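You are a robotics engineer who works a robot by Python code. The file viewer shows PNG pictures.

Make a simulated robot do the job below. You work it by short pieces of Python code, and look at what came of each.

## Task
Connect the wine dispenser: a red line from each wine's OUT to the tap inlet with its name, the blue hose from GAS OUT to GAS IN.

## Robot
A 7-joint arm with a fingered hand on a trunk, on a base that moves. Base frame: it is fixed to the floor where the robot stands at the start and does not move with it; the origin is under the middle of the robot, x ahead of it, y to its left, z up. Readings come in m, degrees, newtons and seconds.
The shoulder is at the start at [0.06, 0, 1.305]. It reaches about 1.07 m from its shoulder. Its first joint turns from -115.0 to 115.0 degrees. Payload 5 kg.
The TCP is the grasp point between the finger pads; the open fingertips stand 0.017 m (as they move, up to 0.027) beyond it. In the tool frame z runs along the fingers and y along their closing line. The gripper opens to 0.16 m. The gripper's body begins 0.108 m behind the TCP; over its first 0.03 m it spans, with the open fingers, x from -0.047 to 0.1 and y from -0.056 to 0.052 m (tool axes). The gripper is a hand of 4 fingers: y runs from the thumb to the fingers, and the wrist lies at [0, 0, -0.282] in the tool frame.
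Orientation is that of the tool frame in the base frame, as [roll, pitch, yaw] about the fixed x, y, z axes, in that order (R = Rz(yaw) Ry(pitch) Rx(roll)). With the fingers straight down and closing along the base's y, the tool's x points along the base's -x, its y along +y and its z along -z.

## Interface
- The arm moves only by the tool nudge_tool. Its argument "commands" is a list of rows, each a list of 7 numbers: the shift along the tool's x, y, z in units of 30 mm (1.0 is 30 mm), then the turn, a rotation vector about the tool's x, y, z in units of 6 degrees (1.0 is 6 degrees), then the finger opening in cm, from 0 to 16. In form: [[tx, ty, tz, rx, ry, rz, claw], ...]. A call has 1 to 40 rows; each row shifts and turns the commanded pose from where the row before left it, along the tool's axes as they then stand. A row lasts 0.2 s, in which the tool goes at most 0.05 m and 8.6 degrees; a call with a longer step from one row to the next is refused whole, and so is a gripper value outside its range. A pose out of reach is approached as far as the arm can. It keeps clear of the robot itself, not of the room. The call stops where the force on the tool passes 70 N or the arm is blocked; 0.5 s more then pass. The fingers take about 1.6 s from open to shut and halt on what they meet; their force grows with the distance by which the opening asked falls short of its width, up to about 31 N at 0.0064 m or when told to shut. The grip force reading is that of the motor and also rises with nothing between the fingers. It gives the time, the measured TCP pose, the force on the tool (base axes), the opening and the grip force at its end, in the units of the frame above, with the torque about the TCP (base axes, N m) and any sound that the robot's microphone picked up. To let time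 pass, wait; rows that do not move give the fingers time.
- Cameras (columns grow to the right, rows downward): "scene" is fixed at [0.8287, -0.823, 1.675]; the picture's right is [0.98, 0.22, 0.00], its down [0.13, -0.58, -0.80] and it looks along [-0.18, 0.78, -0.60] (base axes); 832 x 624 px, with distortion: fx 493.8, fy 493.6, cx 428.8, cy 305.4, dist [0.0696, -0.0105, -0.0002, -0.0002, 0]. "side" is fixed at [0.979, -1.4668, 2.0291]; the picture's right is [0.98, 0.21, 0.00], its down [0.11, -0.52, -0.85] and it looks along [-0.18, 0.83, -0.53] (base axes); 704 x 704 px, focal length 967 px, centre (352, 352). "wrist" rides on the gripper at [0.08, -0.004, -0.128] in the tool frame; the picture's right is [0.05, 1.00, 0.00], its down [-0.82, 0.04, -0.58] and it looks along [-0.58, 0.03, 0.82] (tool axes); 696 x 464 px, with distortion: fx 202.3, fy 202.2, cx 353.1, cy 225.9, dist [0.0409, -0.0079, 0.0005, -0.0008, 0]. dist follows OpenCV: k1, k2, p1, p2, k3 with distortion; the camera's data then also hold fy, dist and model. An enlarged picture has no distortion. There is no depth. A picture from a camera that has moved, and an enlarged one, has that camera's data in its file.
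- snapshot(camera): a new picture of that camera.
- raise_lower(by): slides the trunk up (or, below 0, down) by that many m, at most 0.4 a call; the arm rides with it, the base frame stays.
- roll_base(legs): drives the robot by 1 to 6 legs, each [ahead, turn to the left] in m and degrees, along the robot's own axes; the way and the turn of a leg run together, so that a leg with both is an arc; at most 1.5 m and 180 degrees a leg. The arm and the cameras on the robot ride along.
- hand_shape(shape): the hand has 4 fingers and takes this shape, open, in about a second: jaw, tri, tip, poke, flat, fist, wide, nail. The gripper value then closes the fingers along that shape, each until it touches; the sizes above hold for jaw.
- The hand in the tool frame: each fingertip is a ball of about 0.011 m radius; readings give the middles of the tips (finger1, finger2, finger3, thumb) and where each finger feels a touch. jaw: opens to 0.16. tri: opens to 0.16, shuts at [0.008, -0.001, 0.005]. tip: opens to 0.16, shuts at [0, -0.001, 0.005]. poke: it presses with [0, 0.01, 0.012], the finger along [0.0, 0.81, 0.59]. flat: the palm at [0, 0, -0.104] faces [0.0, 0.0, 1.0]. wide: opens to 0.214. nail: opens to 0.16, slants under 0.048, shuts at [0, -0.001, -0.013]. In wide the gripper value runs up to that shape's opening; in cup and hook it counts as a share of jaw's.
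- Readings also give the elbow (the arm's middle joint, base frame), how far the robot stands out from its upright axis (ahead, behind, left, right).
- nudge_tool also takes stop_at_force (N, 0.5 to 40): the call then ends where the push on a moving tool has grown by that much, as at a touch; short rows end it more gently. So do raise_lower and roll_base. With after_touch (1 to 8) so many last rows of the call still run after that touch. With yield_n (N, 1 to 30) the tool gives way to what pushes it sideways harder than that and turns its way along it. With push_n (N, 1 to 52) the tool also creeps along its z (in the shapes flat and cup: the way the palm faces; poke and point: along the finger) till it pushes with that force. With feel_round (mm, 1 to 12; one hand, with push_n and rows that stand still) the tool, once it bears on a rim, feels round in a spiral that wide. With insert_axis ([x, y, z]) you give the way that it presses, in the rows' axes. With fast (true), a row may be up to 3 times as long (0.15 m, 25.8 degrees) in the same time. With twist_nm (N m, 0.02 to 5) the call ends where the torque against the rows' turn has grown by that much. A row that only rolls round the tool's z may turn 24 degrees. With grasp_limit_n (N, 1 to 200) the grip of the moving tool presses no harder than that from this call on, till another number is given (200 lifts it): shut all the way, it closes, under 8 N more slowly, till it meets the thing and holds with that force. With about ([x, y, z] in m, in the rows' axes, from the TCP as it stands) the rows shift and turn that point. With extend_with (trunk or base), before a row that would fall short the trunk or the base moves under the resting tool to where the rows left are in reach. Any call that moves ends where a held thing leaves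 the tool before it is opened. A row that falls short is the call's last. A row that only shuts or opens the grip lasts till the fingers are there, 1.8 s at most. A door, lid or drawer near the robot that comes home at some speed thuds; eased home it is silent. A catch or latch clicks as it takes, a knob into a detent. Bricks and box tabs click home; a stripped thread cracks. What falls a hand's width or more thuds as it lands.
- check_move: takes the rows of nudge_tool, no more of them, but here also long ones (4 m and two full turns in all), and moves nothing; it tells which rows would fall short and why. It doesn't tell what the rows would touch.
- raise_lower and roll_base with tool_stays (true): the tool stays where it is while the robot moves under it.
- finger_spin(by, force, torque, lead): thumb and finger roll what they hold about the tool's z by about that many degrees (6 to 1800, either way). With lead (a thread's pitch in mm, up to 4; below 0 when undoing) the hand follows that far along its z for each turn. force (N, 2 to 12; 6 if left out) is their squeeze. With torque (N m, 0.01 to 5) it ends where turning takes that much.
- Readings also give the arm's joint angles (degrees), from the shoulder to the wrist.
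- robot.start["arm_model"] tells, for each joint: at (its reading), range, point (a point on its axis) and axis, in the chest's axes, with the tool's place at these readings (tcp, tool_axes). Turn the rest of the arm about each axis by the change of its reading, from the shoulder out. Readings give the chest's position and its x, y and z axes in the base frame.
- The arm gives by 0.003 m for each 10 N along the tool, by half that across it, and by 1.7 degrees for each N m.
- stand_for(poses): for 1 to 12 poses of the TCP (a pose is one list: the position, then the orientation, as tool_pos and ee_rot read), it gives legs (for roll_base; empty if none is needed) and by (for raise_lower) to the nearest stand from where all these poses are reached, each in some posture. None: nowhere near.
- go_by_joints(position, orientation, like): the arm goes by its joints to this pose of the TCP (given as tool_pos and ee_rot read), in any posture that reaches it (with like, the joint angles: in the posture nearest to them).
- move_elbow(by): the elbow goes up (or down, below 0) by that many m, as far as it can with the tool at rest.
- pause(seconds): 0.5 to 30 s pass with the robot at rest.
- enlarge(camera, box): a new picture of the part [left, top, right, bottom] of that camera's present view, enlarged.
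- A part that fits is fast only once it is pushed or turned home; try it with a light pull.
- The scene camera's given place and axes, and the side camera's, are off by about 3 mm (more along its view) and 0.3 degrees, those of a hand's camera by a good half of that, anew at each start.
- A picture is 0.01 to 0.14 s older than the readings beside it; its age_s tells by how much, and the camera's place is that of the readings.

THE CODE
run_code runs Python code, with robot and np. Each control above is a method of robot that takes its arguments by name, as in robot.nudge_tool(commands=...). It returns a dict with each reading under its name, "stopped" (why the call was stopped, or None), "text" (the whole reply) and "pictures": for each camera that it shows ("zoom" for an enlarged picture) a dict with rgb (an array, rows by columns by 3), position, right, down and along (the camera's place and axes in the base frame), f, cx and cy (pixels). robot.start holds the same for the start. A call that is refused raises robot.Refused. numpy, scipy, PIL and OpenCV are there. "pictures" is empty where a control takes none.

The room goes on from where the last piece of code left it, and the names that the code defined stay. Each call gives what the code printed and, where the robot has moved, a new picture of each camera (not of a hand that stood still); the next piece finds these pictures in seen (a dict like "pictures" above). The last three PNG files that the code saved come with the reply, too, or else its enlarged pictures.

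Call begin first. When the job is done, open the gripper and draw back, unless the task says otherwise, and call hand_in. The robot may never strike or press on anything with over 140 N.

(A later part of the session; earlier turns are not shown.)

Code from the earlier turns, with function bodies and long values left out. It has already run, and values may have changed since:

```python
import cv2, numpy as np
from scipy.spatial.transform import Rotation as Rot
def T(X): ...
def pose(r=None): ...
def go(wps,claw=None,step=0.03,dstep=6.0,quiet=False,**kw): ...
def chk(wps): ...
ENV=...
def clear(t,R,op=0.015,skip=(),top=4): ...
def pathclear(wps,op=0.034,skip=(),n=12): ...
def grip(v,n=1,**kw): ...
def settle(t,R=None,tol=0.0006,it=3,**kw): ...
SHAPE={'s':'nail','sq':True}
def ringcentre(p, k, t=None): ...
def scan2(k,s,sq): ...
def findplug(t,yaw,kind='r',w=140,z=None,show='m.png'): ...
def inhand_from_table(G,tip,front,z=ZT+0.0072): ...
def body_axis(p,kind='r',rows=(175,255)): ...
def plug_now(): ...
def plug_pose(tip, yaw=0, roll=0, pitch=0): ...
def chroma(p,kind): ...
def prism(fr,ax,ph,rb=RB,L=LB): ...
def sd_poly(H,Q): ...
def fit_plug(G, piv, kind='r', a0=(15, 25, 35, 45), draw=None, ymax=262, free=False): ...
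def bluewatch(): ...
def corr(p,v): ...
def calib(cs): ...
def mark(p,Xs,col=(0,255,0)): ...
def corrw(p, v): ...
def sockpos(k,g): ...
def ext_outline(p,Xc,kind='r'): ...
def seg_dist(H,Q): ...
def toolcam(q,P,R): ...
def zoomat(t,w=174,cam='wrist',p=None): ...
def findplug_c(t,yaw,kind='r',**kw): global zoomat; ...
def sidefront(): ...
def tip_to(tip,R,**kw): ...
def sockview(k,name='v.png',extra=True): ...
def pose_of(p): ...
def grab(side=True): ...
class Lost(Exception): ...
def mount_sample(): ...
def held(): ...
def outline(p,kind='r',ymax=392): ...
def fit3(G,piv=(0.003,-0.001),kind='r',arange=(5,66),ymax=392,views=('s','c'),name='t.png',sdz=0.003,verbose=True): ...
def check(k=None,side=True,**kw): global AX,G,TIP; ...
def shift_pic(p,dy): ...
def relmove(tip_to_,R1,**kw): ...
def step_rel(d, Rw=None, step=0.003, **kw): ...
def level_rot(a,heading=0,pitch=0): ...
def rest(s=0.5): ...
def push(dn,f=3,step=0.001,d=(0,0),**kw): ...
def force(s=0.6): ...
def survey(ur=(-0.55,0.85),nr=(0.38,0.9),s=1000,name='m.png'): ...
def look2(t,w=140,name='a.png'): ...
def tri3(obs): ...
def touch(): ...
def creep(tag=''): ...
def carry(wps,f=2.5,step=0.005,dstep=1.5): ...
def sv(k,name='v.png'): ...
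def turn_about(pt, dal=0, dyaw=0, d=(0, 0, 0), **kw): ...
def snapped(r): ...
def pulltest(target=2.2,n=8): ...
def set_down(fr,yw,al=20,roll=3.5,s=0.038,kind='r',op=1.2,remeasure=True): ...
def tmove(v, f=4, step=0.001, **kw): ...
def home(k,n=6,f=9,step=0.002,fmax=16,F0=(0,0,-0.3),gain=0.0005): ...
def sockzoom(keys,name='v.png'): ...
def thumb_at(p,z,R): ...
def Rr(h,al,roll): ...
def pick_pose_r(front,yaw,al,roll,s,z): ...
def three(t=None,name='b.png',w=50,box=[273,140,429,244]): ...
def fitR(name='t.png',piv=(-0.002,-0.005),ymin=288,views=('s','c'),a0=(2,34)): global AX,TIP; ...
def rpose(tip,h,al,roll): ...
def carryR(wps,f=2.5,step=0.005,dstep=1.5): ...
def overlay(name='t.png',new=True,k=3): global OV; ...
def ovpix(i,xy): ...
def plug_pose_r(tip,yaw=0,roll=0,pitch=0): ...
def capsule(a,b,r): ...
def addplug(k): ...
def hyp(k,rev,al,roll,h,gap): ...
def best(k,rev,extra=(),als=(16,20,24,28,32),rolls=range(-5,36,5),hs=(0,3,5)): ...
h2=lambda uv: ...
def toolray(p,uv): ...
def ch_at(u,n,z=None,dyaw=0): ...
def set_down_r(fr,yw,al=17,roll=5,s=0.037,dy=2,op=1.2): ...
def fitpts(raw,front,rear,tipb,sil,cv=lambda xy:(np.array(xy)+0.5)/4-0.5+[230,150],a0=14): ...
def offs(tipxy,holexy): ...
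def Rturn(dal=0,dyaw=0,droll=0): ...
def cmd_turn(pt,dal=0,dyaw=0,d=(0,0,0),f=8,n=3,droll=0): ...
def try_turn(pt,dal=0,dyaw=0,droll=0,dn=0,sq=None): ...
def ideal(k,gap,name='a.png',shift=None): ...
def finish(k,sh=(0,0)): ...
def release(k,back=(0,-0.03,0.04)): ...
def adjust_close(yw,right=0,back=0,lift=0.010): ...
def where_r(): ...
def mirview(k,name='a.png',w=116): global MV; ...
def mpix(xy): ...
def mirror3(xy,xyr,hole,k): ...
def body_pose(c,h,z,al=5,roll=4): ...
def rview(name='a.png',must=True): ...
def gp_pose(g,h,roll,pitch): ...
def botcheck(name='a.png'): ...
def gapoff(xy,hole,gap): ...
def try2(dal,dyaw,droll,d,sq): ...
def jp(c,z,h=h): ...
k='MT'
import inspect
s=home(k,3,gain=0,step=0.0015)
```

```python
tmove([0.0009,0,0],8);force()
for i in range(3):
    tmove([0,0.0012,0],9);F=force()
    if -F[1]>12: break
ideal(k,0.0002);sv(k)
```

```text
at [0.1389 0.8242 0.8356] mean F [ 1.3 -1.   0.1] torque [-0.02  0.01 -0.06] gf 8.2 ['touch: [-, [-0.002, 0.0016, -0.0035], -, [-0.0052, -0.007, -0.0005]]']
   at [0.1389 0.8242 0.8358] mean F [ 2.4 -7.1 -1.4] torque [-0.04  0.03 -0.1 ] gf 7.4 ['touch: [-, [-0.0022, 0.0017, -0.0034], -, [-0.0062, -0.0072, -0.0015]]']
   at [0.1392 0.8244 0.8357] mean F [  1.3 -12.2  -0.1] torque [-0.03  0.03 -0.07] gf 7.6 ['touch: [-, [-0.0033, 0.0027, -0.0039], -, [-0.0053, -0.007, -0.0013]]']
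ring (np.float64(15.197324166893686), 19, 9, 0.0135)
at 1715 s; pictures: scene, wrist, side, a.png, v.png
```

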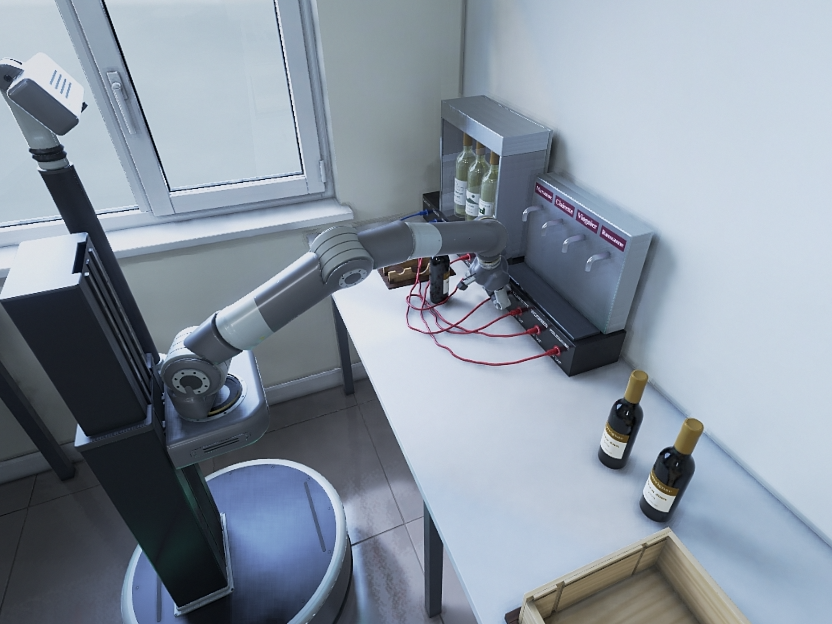

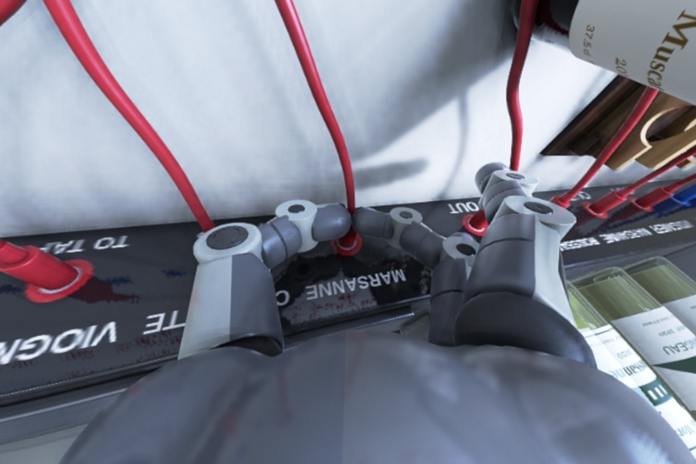

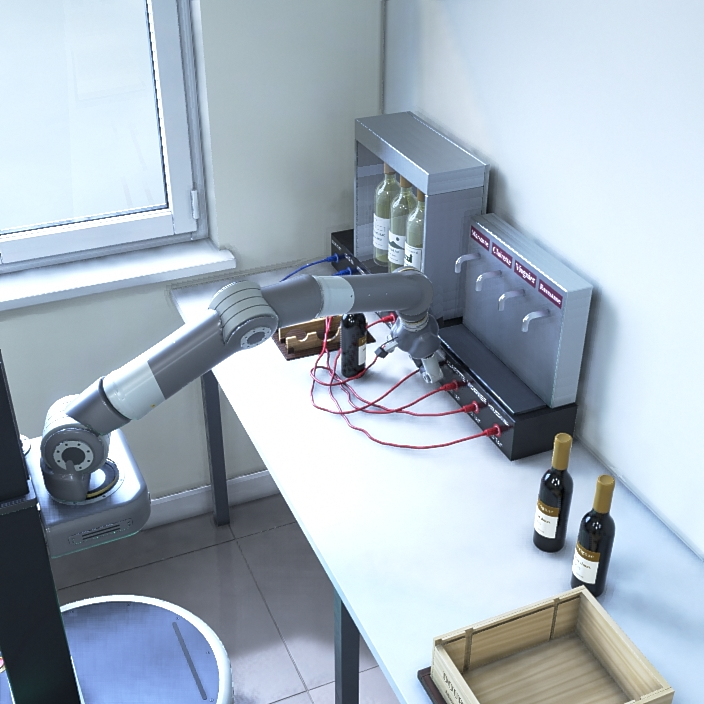

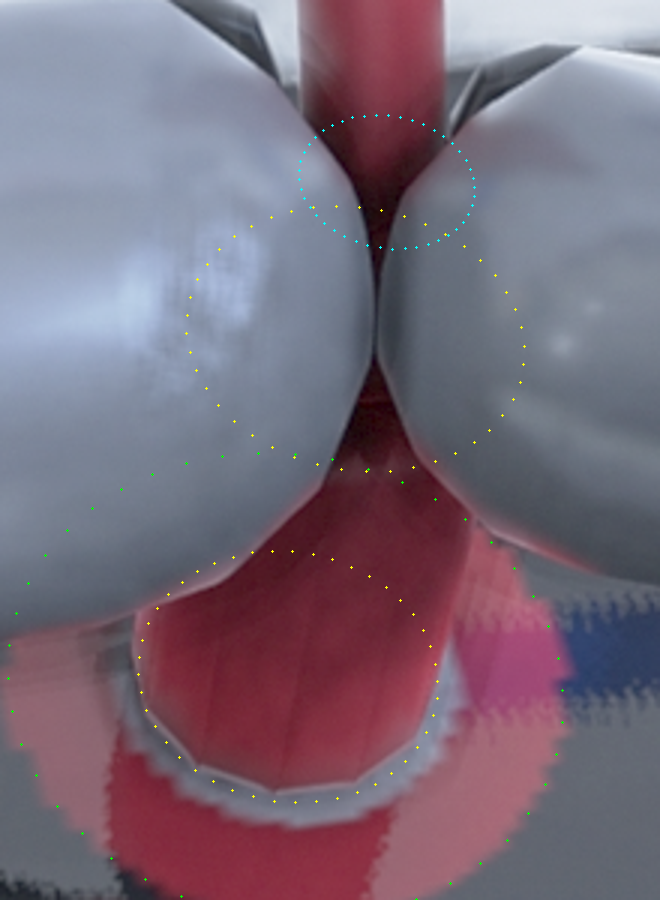

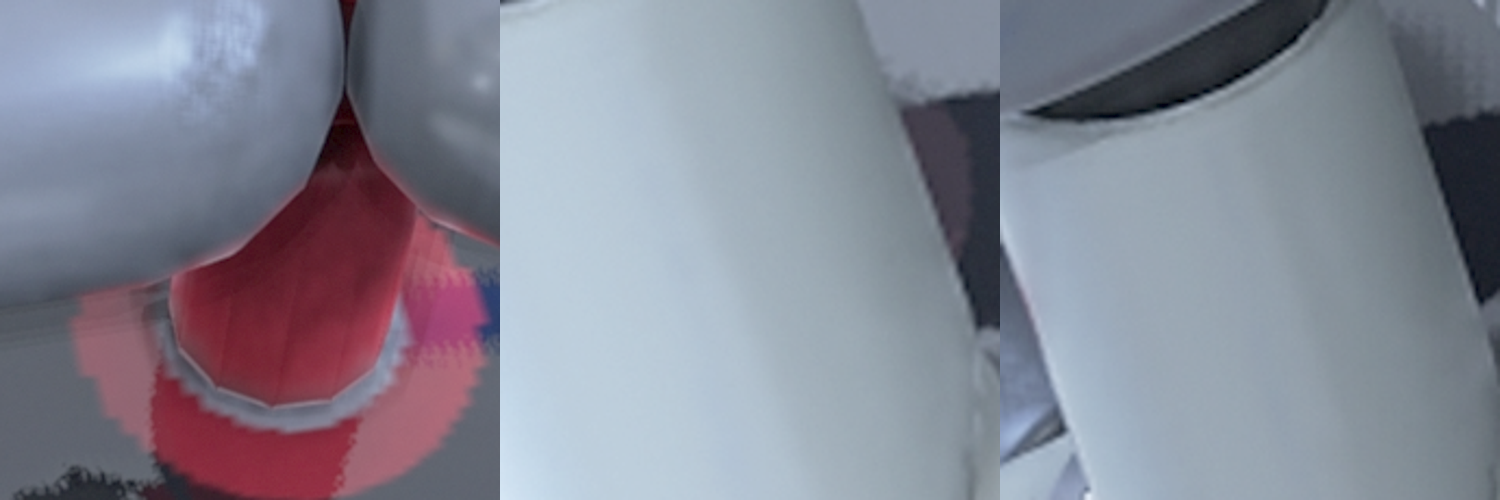

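```python
F=force();tmove([0,F[1]*0.00035,0],20);force()
pulltest(1.8);sv(k)
P,R=pose();old=SHAPE['sq'];SHAPE['sq']=False;z=T(R[:,2])
for s_ in (0,0.01,0.02): print(s_,clear(T(P)-z*s_,R,0.011))
for d in ([0.01,-0.01,0.02],[0.02,-0.02,0.04]): print(d,clear(T(P)-z*0.02+d,R,0.011))
SHAPE['sq']=old
```

```text
at [0.1392 0.8244 0.8357] mean F [  1.2 -12.5  -0.5] torque [-0.03  0.02 -0.09] gf 7.8 ['touch: [-, [-0.0027, 0.0018, -0.0034], -, [-0.0054, -0.0068, -0.0009]]']
   at [0.1392 0.8239 0.8363] mean F [ 0.8  2.2 -1.4] torque [-0.08  0.01 -0.03] gf 7.9 ['touch: [-, [-0.0021, 0.0003, -0.0041], -, [-0.0057, -0.0073, -0.0009]]']
   at [0.1392 0.8239 0.8364] mean F [ 1.2  2.6 -1.2] torque [-0.06  0.02 -0.03] gf 8.1 ['touch: [-, [-0.0033, 0.0017, -0.0034], -, [-0.006, -0.0069, -0.0011]]']
0 [(10.2, 'panel', 'f3'), (11.2, 'cab', 'f3'), (14.3, 'plugCT', 'thumb'), (17.5, 'cabCT1', 'thumb')]
0.01 [(13.8, 'panel', 'f3'), (14.1, 'cab', 'f3'), (19.8, 'plugCT', 'thumb'), (22.9, 'cabCT1', 'thumb')]
0.02 [(17.0, 'cab', 'f3'), (19.4, 'panel', 'f3'), (25.2, 'plugCT', 'thumb'), (27.8, 'tower', 'f3')]
[0.01, -0.01, 0.02] [(25.7, 'bottle', 'f1'), (27.1, 'cab', 'f3'), (36.2, 'plugCT', 'thumb'), (36.4, 'panel', 'thumb')]
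[0.02, -0.02, 0.04] [(17.4, 'bottle', 'f1'), (37.3, 'cab', 'f3'), (46.6, 'panel', 'thumb'), (52.8, 'plugCT', 'thumb')]
at 1719 s; pictures: scene, wrist, side, v.png
```

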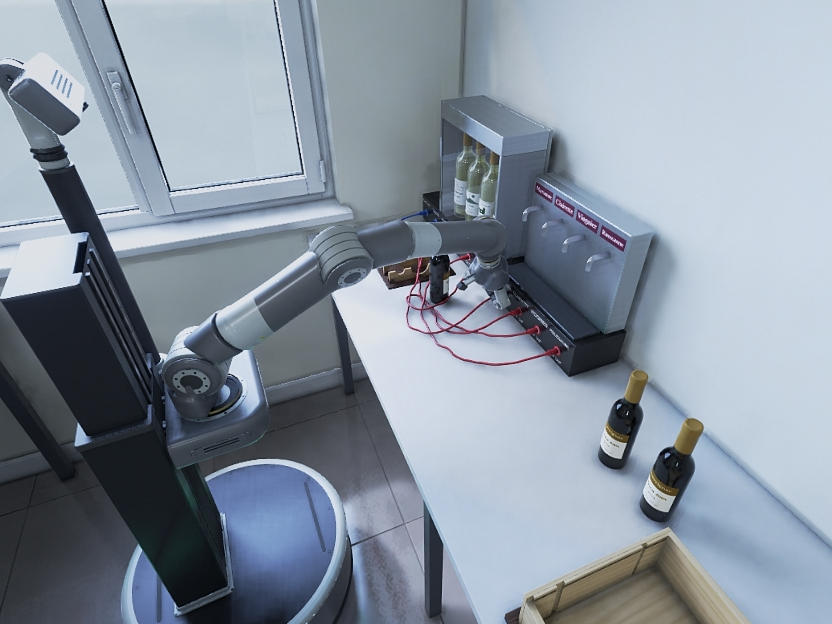

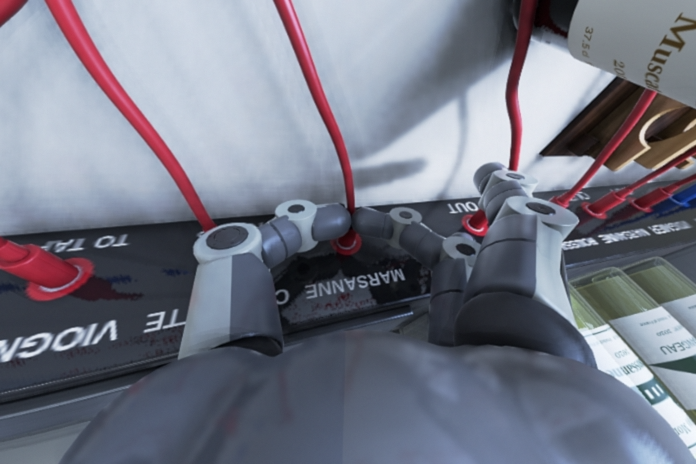

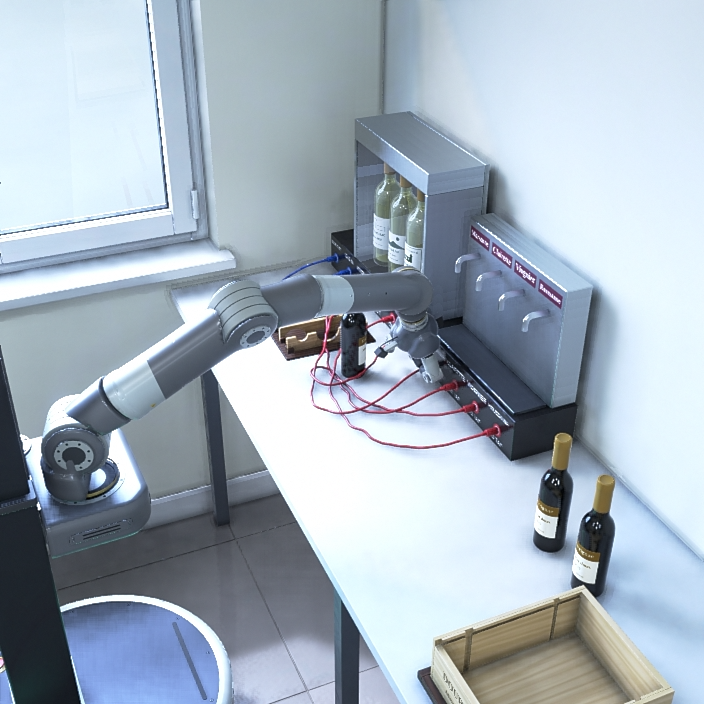

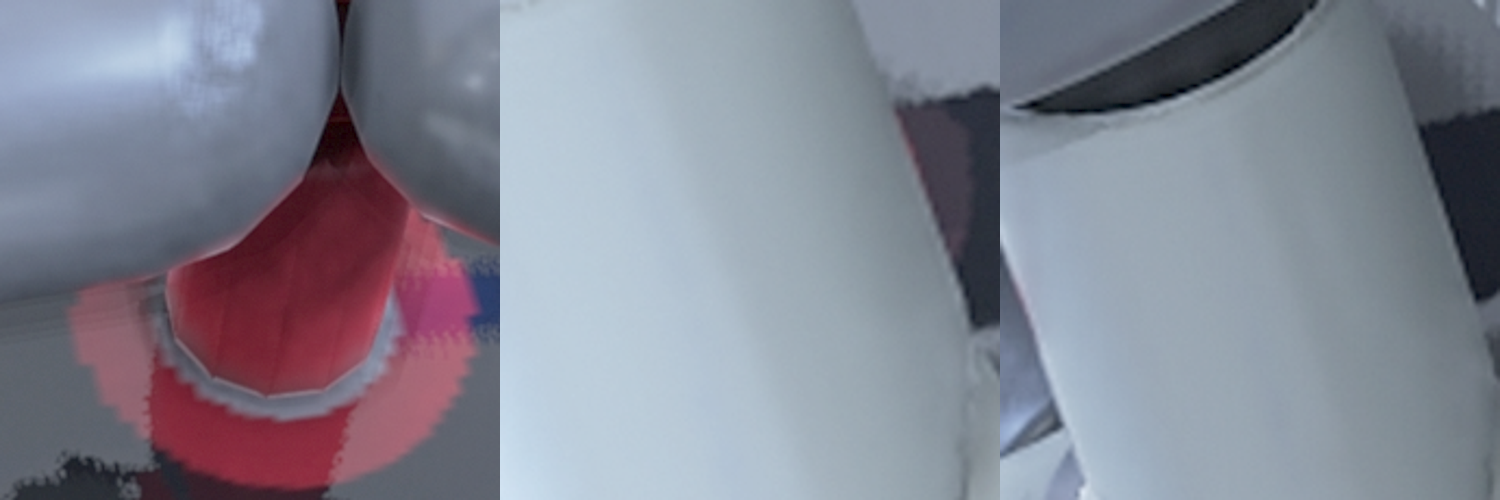

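```python
P,R=pose();z=T(R[:,2]);SHAPE['sq']=False
for d in ([0.015,-0.005,0.02],[0.03,-0.01,0.04]): print(d,clear(T(P)-z*0.02+d,R,0.011))
SHAPE['sq']=True
release(k,back=(0.03,-0.01,0.04));force()
sockzoom(['MT','CT','VT','RT'])
```

```text
[0.015, -0.005, 0.02] [(22.2, 'cab', 'f3'), (31.4, 'panel', 'thumb'), (31.5, 'bottle', 'f1'), (32.0, 'plugCT', 'thumb')]
[0.03, -0.01, 0.04] [(28.0, 'cab', 'f3'), (29.5, 'bottle', 'f1'), (36.7, 'panel', 'thumb'), (44.4, 'tower', 'thumb')]
t 1720.8 stop: stopped in row 4: the force on the tool changed by as much as was asked; the commanded pose now lies on the row's line, as far along as the tool got | T [0.1392 0.824  0.836 ] z [-0.2783  0.2868 -0.9167] x [ 0.02   -0.9525 -0.304 ] | F [ 0.7 -1.2  0.9] open 0.0 gf 7.9 q [17.8, 50.6, 35.0, 63.0, -31.1, 62.8, -100.3]
    touch: [-, [-0.0048, 0.0026, -0.0034], -, [-0.0066, -0.007, -0.001]] | stopped in row 4: the force on the tool changed by as much as was asked; the commanded pose now lies on the row's line, as far along as the tool got
   at [0.1399 0.824  0.8359] mean F [-0.4 -2.   0.7] torque [-0.04  0.   -0.03] gf 4.9 ['touch: [-, [-0.0029, 0.0022, -0.0046], -, [-0.0058, -0.0064, -0.0006]]']
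   at [0.1401 0.8233 0.8351] mean F [-1.1 -2.2 -0.1] torque [-0.01  0.04 -0.02] gf 8.1 ['touch: [-, [-0.0041, 0.0017, -0.0025], -, [-0.0063, -0.006, -0.0012]]']
t 1724.0 stop: None | T [0.1405 0.8247 0.8372] z [-0.2746  0.2956 -0.915 ] x [ 0.0182 -0.9498 -0.3123] | F [ 1.3  0.4 -0.5] open 0.0117 gf 0.0 q [18.0, 50.5, 35.0, 63.2, -31.1, 62.2, -100.2]
    mean force: [-1.7, -0.3, -0.11]
   at [0.1403 0.8244 0.8371] mean F [ 0.1 -0.4 -0.1] torque [-0.01 -0.    0.  ] gf 0.1 []
   at [0.1447 0.8187 0.8551] mean F [-0.1 -0.1  0. ] torque [ 0.   -0.01  0.  ] gf 0.1 []
   at [0.1757 0.8102 0.8934] mean F [ 0.4  0.3 -0. ] torque [ 0.01  0.03 -0.02] gf 0.0 []
at 1732 s; pictures: scene, wrist, side, v.png
```

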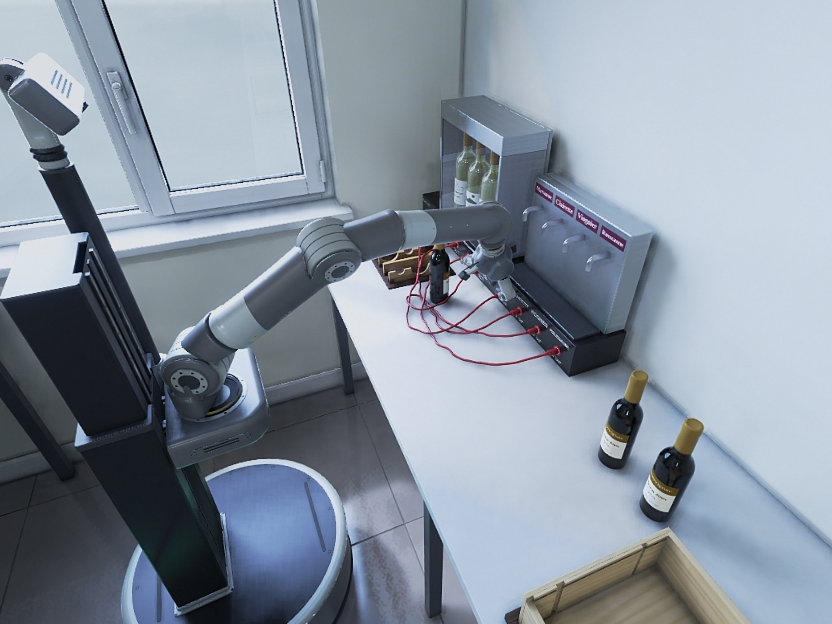

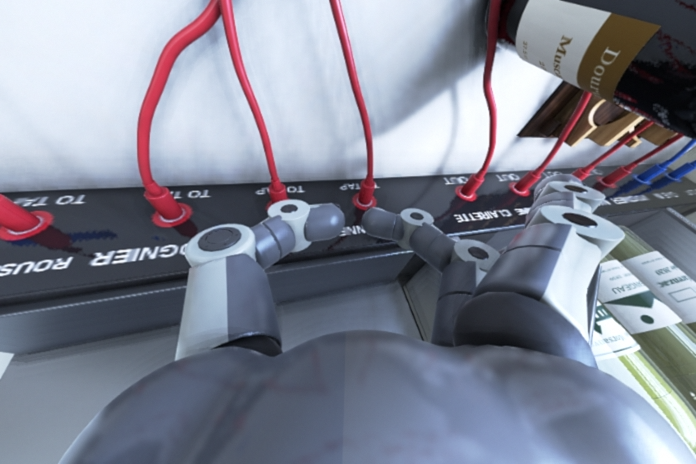

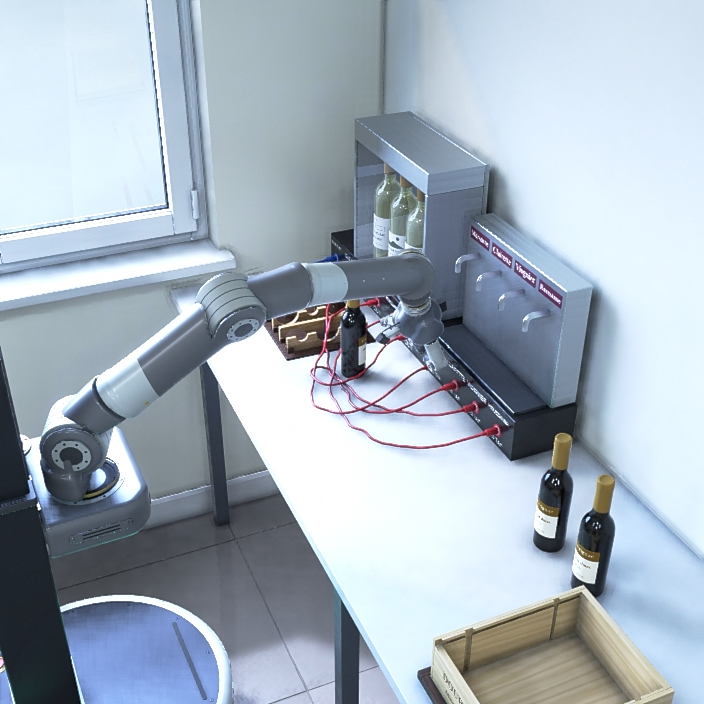

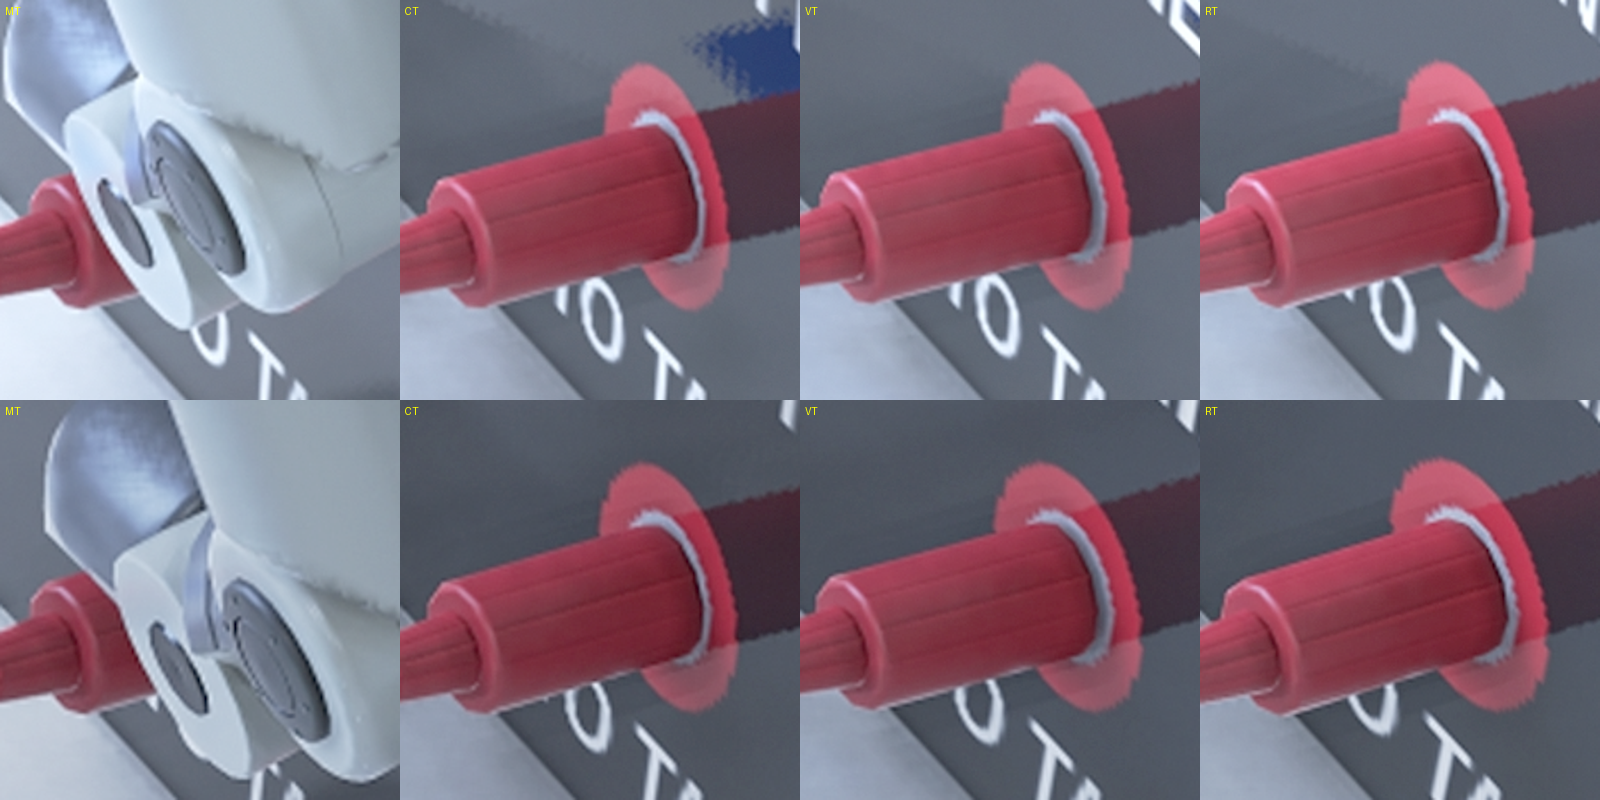

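```python
print(list(ENV.keys()))
k='VT'
saved={x:ENV.pop(x) for x in list(ENV) if x.startswith(('plugVT','cabVT'))};print(saved.keys())
P,R=pose();RV=R.copy();z=T(R[:,2]);tV=np.array([0.3204,0.8232,0.8352])
wps=[(np.array([0.22,0.795,0.915]),RV),(tV-z*0.06+[0,-0.01,0.01],RV),(tV-z*0.03,RV),(tV,RV)]
pathclear(wps,0.016);chk(wps)
print(clear(tV,RV,0.016));SHAPE['sq']=True;print(clear(tV+[0,0.002,0],RV,0.0));SHAPE['sq']=False
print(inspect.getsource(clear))
```

```text
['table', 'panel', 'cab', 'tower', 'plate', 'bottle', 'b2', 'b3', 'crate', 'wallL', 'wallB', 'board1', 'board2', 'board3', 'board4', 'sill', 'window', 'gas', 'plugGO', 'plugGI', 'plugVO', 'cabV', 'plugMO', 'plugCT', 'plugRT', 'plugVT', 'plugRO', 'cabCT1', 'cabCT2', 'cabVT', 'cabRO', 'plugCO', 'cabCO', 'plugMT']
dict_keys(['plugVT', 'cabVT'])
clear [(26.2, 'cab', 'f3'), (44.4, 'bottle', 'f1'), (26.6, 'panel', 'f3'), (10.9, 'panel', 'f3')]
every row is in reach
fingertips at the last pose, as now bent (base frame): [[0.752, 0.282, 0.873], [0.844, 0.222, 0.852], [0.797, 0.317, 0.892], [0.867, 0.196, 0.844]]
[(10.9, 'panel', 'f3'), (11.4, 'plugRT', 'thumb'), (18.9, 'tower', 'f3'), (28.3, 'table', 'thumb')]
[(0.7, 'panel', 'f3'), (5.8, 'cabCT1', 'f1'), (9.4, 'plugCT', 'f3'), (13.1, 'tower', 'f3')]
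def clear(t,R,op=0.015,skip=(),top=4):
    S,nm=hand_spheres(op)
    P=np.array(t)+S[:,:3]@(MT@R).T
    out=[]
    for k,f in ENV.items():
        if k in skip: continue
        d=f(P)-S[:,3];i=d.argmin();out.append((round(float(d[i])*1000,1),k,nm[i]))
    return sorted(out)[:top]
at 1732 s; pictures: scene, wrist, side
```

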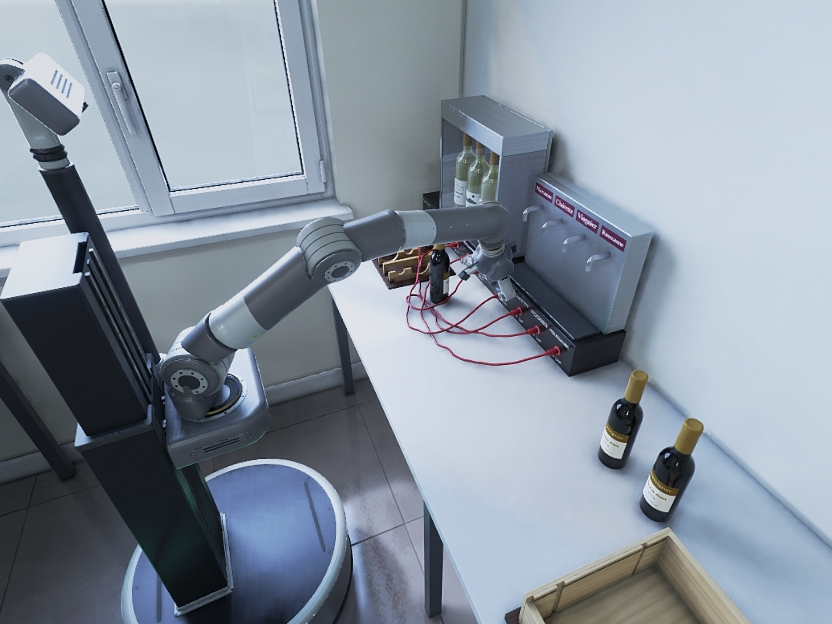

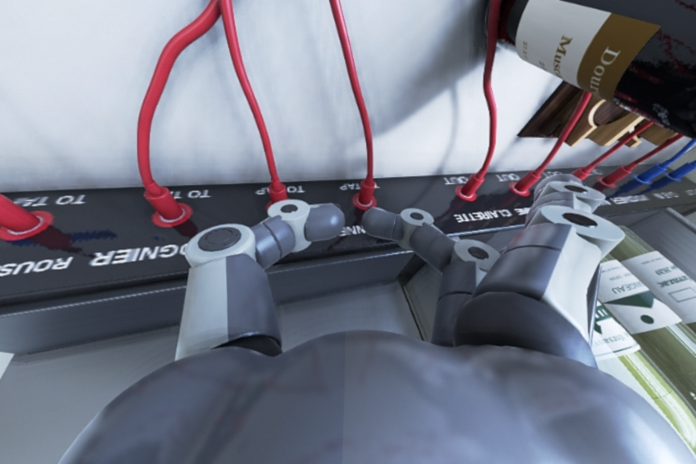

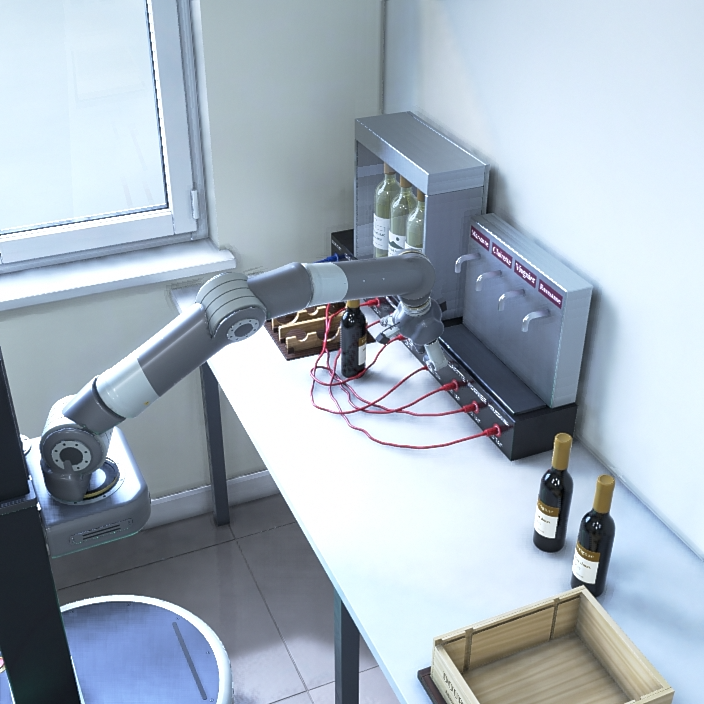

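```python
for h,al,ro in [(5,18,15),(6,19,16),(8,19,15),(8,20,16),(10,19,15),(8,21,16),(8,19,17),(10,20,17)]:
    R1=Rr(h,al,ro);SHAPE['sq']=True;a=clear(tV+[0,0.002,0],R1,0.0);SHAPE['sq']=False;b=clear(tV,R1,0.014,top=2)
    print((h,al,ro),np.degrees(Rot.from_matrix(RV.T@R1).magnitude()).round(1),a,b)
```

```text
(5, 18, 15) 1.2 [(-1.1, 'panel', 'f3'), (6.0, 'cabCT1', 'f1'), (9.3, 'plugCT', 'f3'), (11.4, 'tower', 'f3')] [(8.7, 'panel', 'f3'), (12.3, 'plugRT', 'thumb')]
(6, 19, 16) 1.2 [(0.5, 'panel', 'f3'), (7.5, 'cabCT1', 'f1'), (11.3, 'plugCT', 'f3'), (12.7, 'tower', 'f3')] [(10.8, 'panel', 'f3'), (11.0, 'plugRT', 'thumb')]
(8, 19, 15) 1.9 [(3.8, 'panel', 'f3'), (7.0, 'cabCT1', 'f1'), (9.9, 'plugCT', 'f3'), (13.7, 'cabCT2', 'f1')] [(11.1, 'plugRT', 'thumb'), (14.1, 'panel', 'f3')]
(8, 20, 16) 2.3 [(3.8, 'panel', 'f3'), (8.0, 'cabCT1', 'f1'), (11.8, 'plugCT', 'f3'), (13.5, 'plugRT', 'thumb')] [(10.0, 'plugRT', 'thumb'), (14.7, 'panel', 'f3')]
(10, 19, 15) 3.9 [(7.1, 'panel', 'f3'), (8.1, 'cabCT1', 'f1'), (10.0, 'plugCT', 'f3'), (12.9, 'cabCT2', 'f1')] [(10.5, 'plugRT', 'thumb'), (17.4, 'panel', 'f3')]
(8, 21, 16) 2.7 [(3.9, 'panel', 'f3'), (7.5, 'cabCT1', 'f1'), (12.3, 'plugCT', 'f3'), (13.5, 'plugRT', 'thumb')] [(10.1, 'plugRT', 'thumb'), (15.3, 'panel', 'f3')]
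(8, 19, 17) 2.9 [(3.6, 'panel', 'f3'), (10.1, 'cabCT1', 'f1'), (12.3, 'plugRT', 'thumb'), (12.8, 'plugCT', 'f3')] [(8.8, 'plugRT', 'thumb'), (14.0, 'panel', 'f3')]
(10, 20, 17) 4.4 [(6.9, 'panel', 'f3'), (10.7, 'cabCT1', 'f1'), (11.5, 'plugRT', 'thumb'), (13.4, 'plugCT', 'f3')] [(7.9, 'plugRT', 'thumb'), (17.8, 'panel', 'f3')]
at 1732 s; pictures: none, as the robot has not moved
```

```python
RV=Rr(8,19,15.5);z=T(RV[:,2])
wps=[(np.array([0.22,0.795,0.915]),RV),(tV-z*0.06+[0,-0.01,0.01],RV),(tV-z*0.03,RV)]
pathclear(wps,0.014)
go(wps[:2],claw=1.4,step=0.005,dstep=2,stop_at_force=3)
go(wps[2:],step=0.003,stop_at_force=3);force()
sockzoom(['MT','CT','RT'])
```

```text
clear [(26.2, 'cab', 'f3'), (43.7, 'bottle', 'f1'), (26.6, 'plugRT', 'thumb')]
t 1739.6 stop: None | T [0.3386 0.795  0.9017] z [-0.2953  0.282  -0.9128] x [ 0.0481 -0.9498 -0.309 ] | F [-0.1 -0.   0.1] open 0.0125 gf 0.1 q [35.3, 47.7, 37.0, 58.8, -29.2, 77.5, -124.9]
t 1743.0 stop: None | T [0.33   0.8154 0.8619] z [-0.2948  0.2825 -0.9128] x [ 0.0465 -0.9499 -0.309 ] | F [ 0.4 -0.7  0. ] open 0.0125 gf 0.1 q [32.7, 52.2, 36.0, 56.3, -29.6, 74.7, -123.6]
   at [0.3298 0.8152 0.8622] mean F [-0.  -0.1 -0.3] torque [ 0.01 -0.01 -0.01] gf 0.1 []
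at 1744 s; pictures: scene, wrist, side, v.png
```

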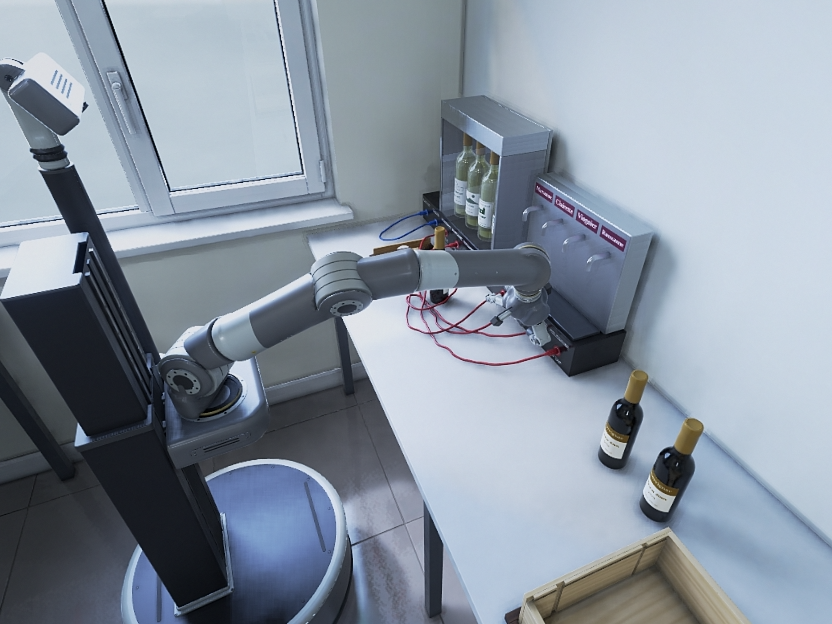

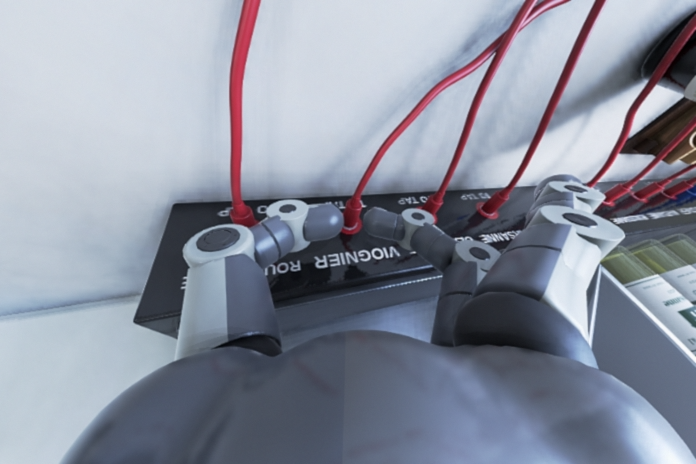

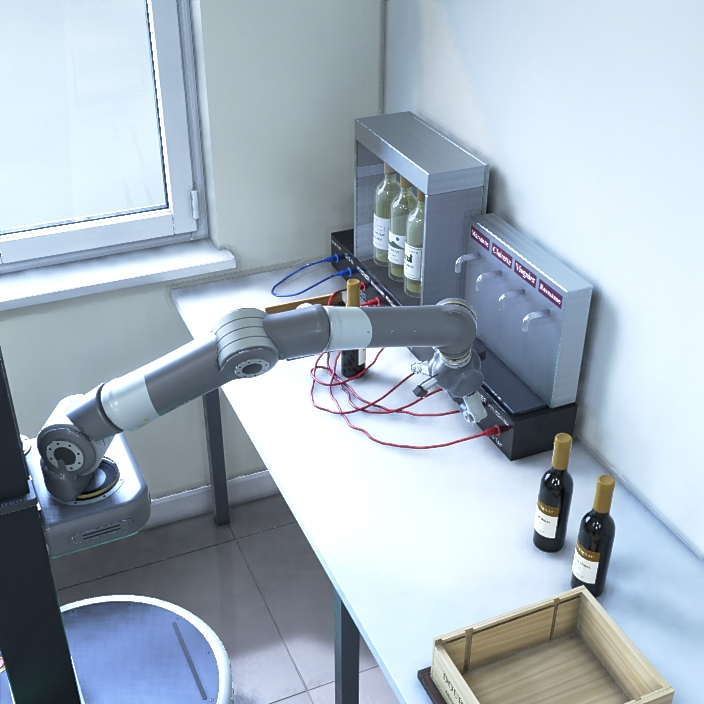

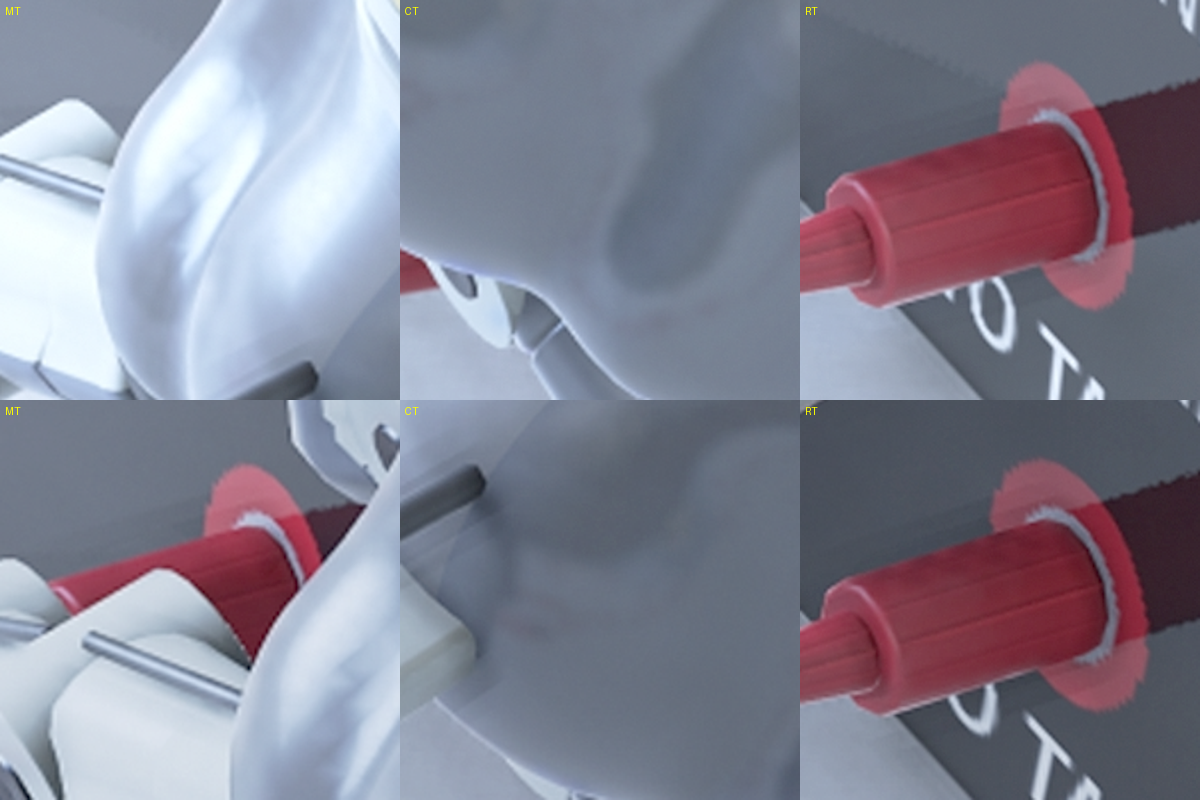

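```python
r=go([(tV+[0,-0.001,0],RV)],step=0.002,stop_at_force=2.5);force()
if not r['stopped']:
    settle(tV+[0,-0.001,0],RV,step=0.002,stop_at_force=2.5);force()
ideal(k,0.0007)
```

```text
t 1747.1 stop: None | T [0.3204 0.8212 0.8358] z [-0.2987  0.2932 -0.9082] x [ 0.0463 -0.9461 -0.3206] | F [ 0.3  1.  -0.2] open 0.0125 gf 0.1 q [32.5, 53.6, 36.2, 58.4, -28.5, 69.8, -121.8]
   at [0.3205 0.8213 0.8356] mean F [ 0.4  0.2 -0.1] torque [0.02 0.01 0.01] gf 0.1 []
t 1749.6 stop: None | T [0.3196 0.8226 0.836 ] z [-0.2914  0.2933 -0.9105] x [ 0.0496 -0.9459 -0.3206] | F [-0.  -0.6  0. ] open 0.0125 gf 0.1 q [32.0, 53.8, 35.8, 57.4, -29.0, 70.6, -122.1]
   at [0.3197 0.8227 0.8362] mean F [-0.1  0.2  0.4] torque [-0.    0.01  0.  ] gf 0.1 []
ring (np.float64(16.077331310341034), 20, 15, 0.014)
at 1750 s; pictures: scene, wrist, side, a.png
```

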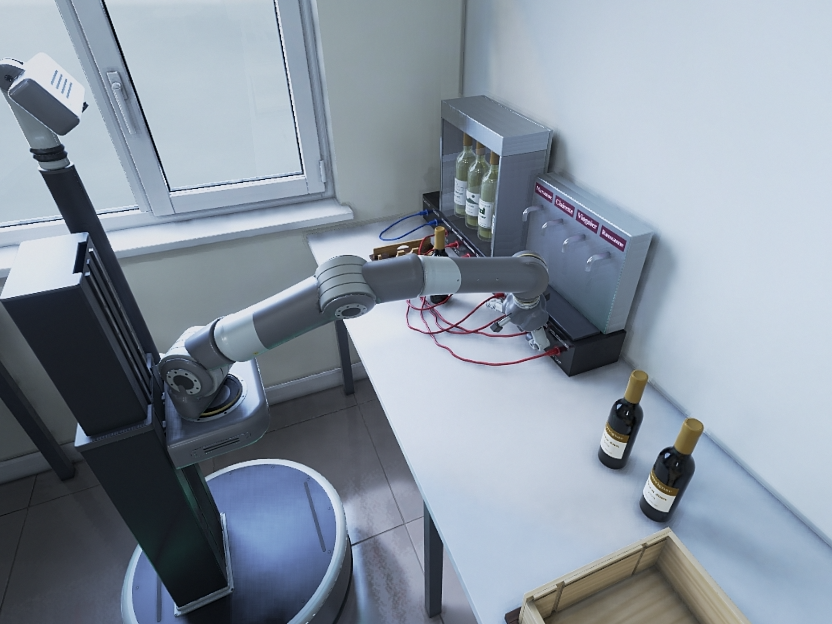

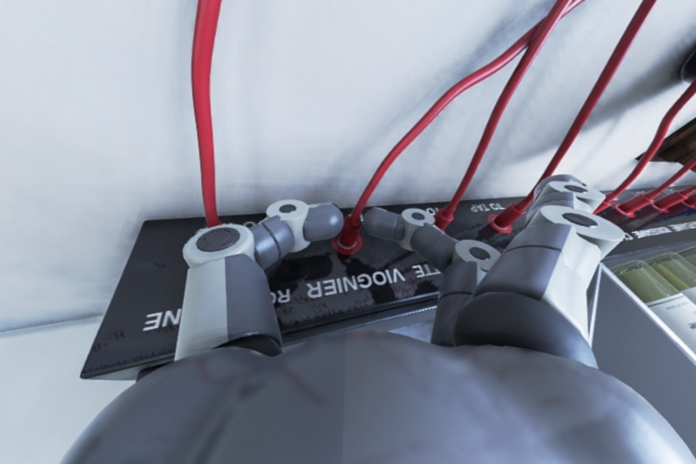

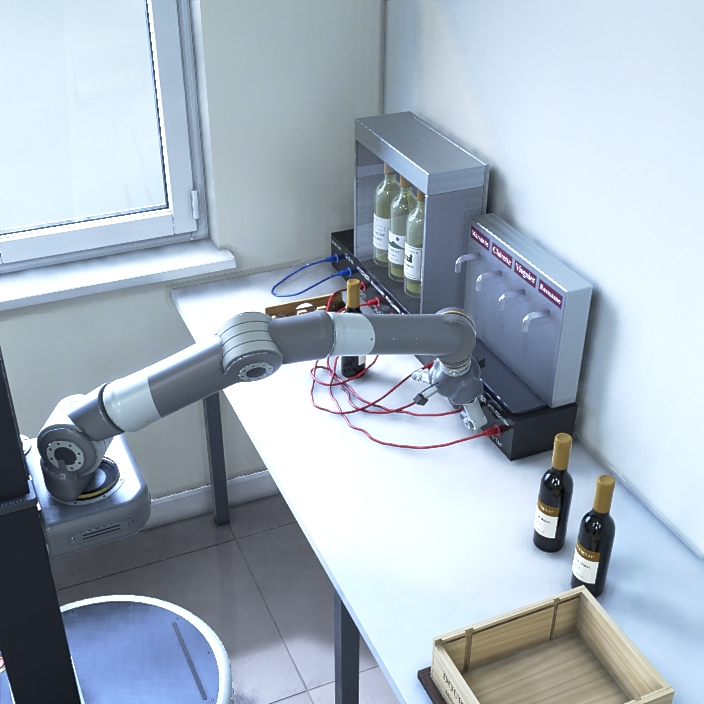

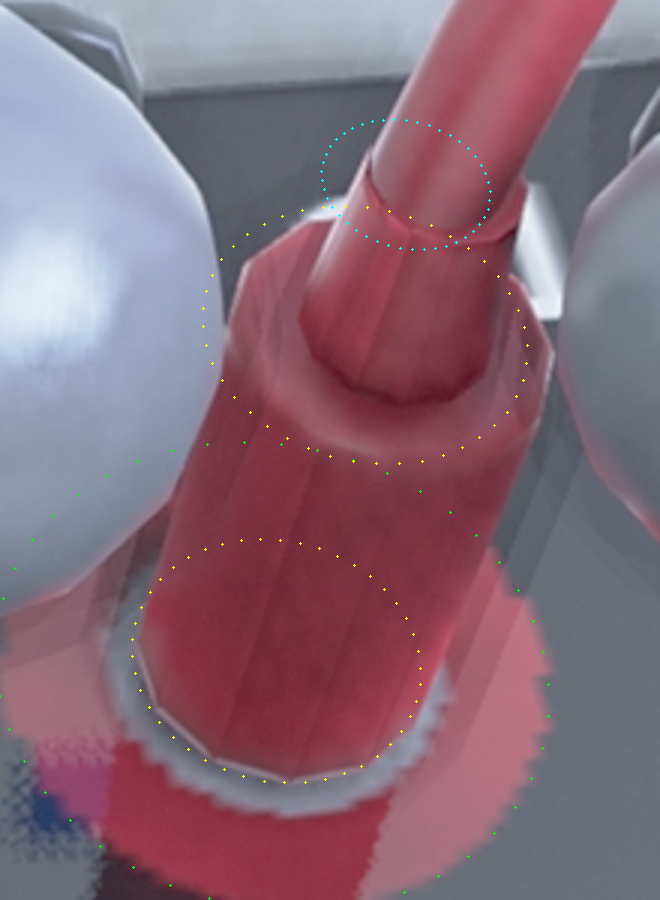

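```python
tmove([-0.0003,0,-0.0011],3);force()
grip(0.0,2,grasp_limit_n=8);SHAPE['sq']=True;force();force()
ideal(k,0.0005);P,R=pose();print(clear(T(P),R,0.0))
```

```text
at [0.3208 0.8215 0.8347] mean F [ 0.2  0.1 -0.1] torque [ 0.03  0.   -0.01] gf 0.0 []
t 1752.9 stop: None | T [0.3209 0.8211 0.8352] z [-0.2937  0.2942 -0.9095] x [ 0.0512 -0.9453 -0.3223] | F [-0.9 -1.4  0.7] open 0.0001 gf 8.2 q [32.1, 53.7, 35.9, 58.0, -28.8, 70.2, -122.0]
    mean force: [-0.61, -0.11, 0.5] | touch: [-, [-0.0024, 0.0044, -0.0019], -, [-0.008, -0.0052, -0.0008]]
   at [0.321  0.8211 0.8352] mean F [-0.5 -1.   0.9] torque [ 0.02 -0.03 -0.03] gf 8.2 ['touch: [-, [-0.0032, 0.0042, -0.0023], -, [-0.0083, -0.0049, -0.0009]]']
   at [0.321  0.8211 0.8352] mean F [-0.7 -1.3  0.6] torque [ 0.   -0.01 -0.07] gf 7.9 ['touch: [-, [-0.0033, 0.0039, -0.0018], -, [-0.0073, -0.0057, -0.0012]]']
ring (np.float64(15.110894553684604), 24, 8, 0.014)
[(8.5, 'panel', 'f3'), (8.6, 'cabCT1', 'f1'), (10.4, 'plugCT', 'f3'), (12.6, 'cabCT2', 'f1')]
at 1754 s; pictures: scene, wrist, side, a.png
```

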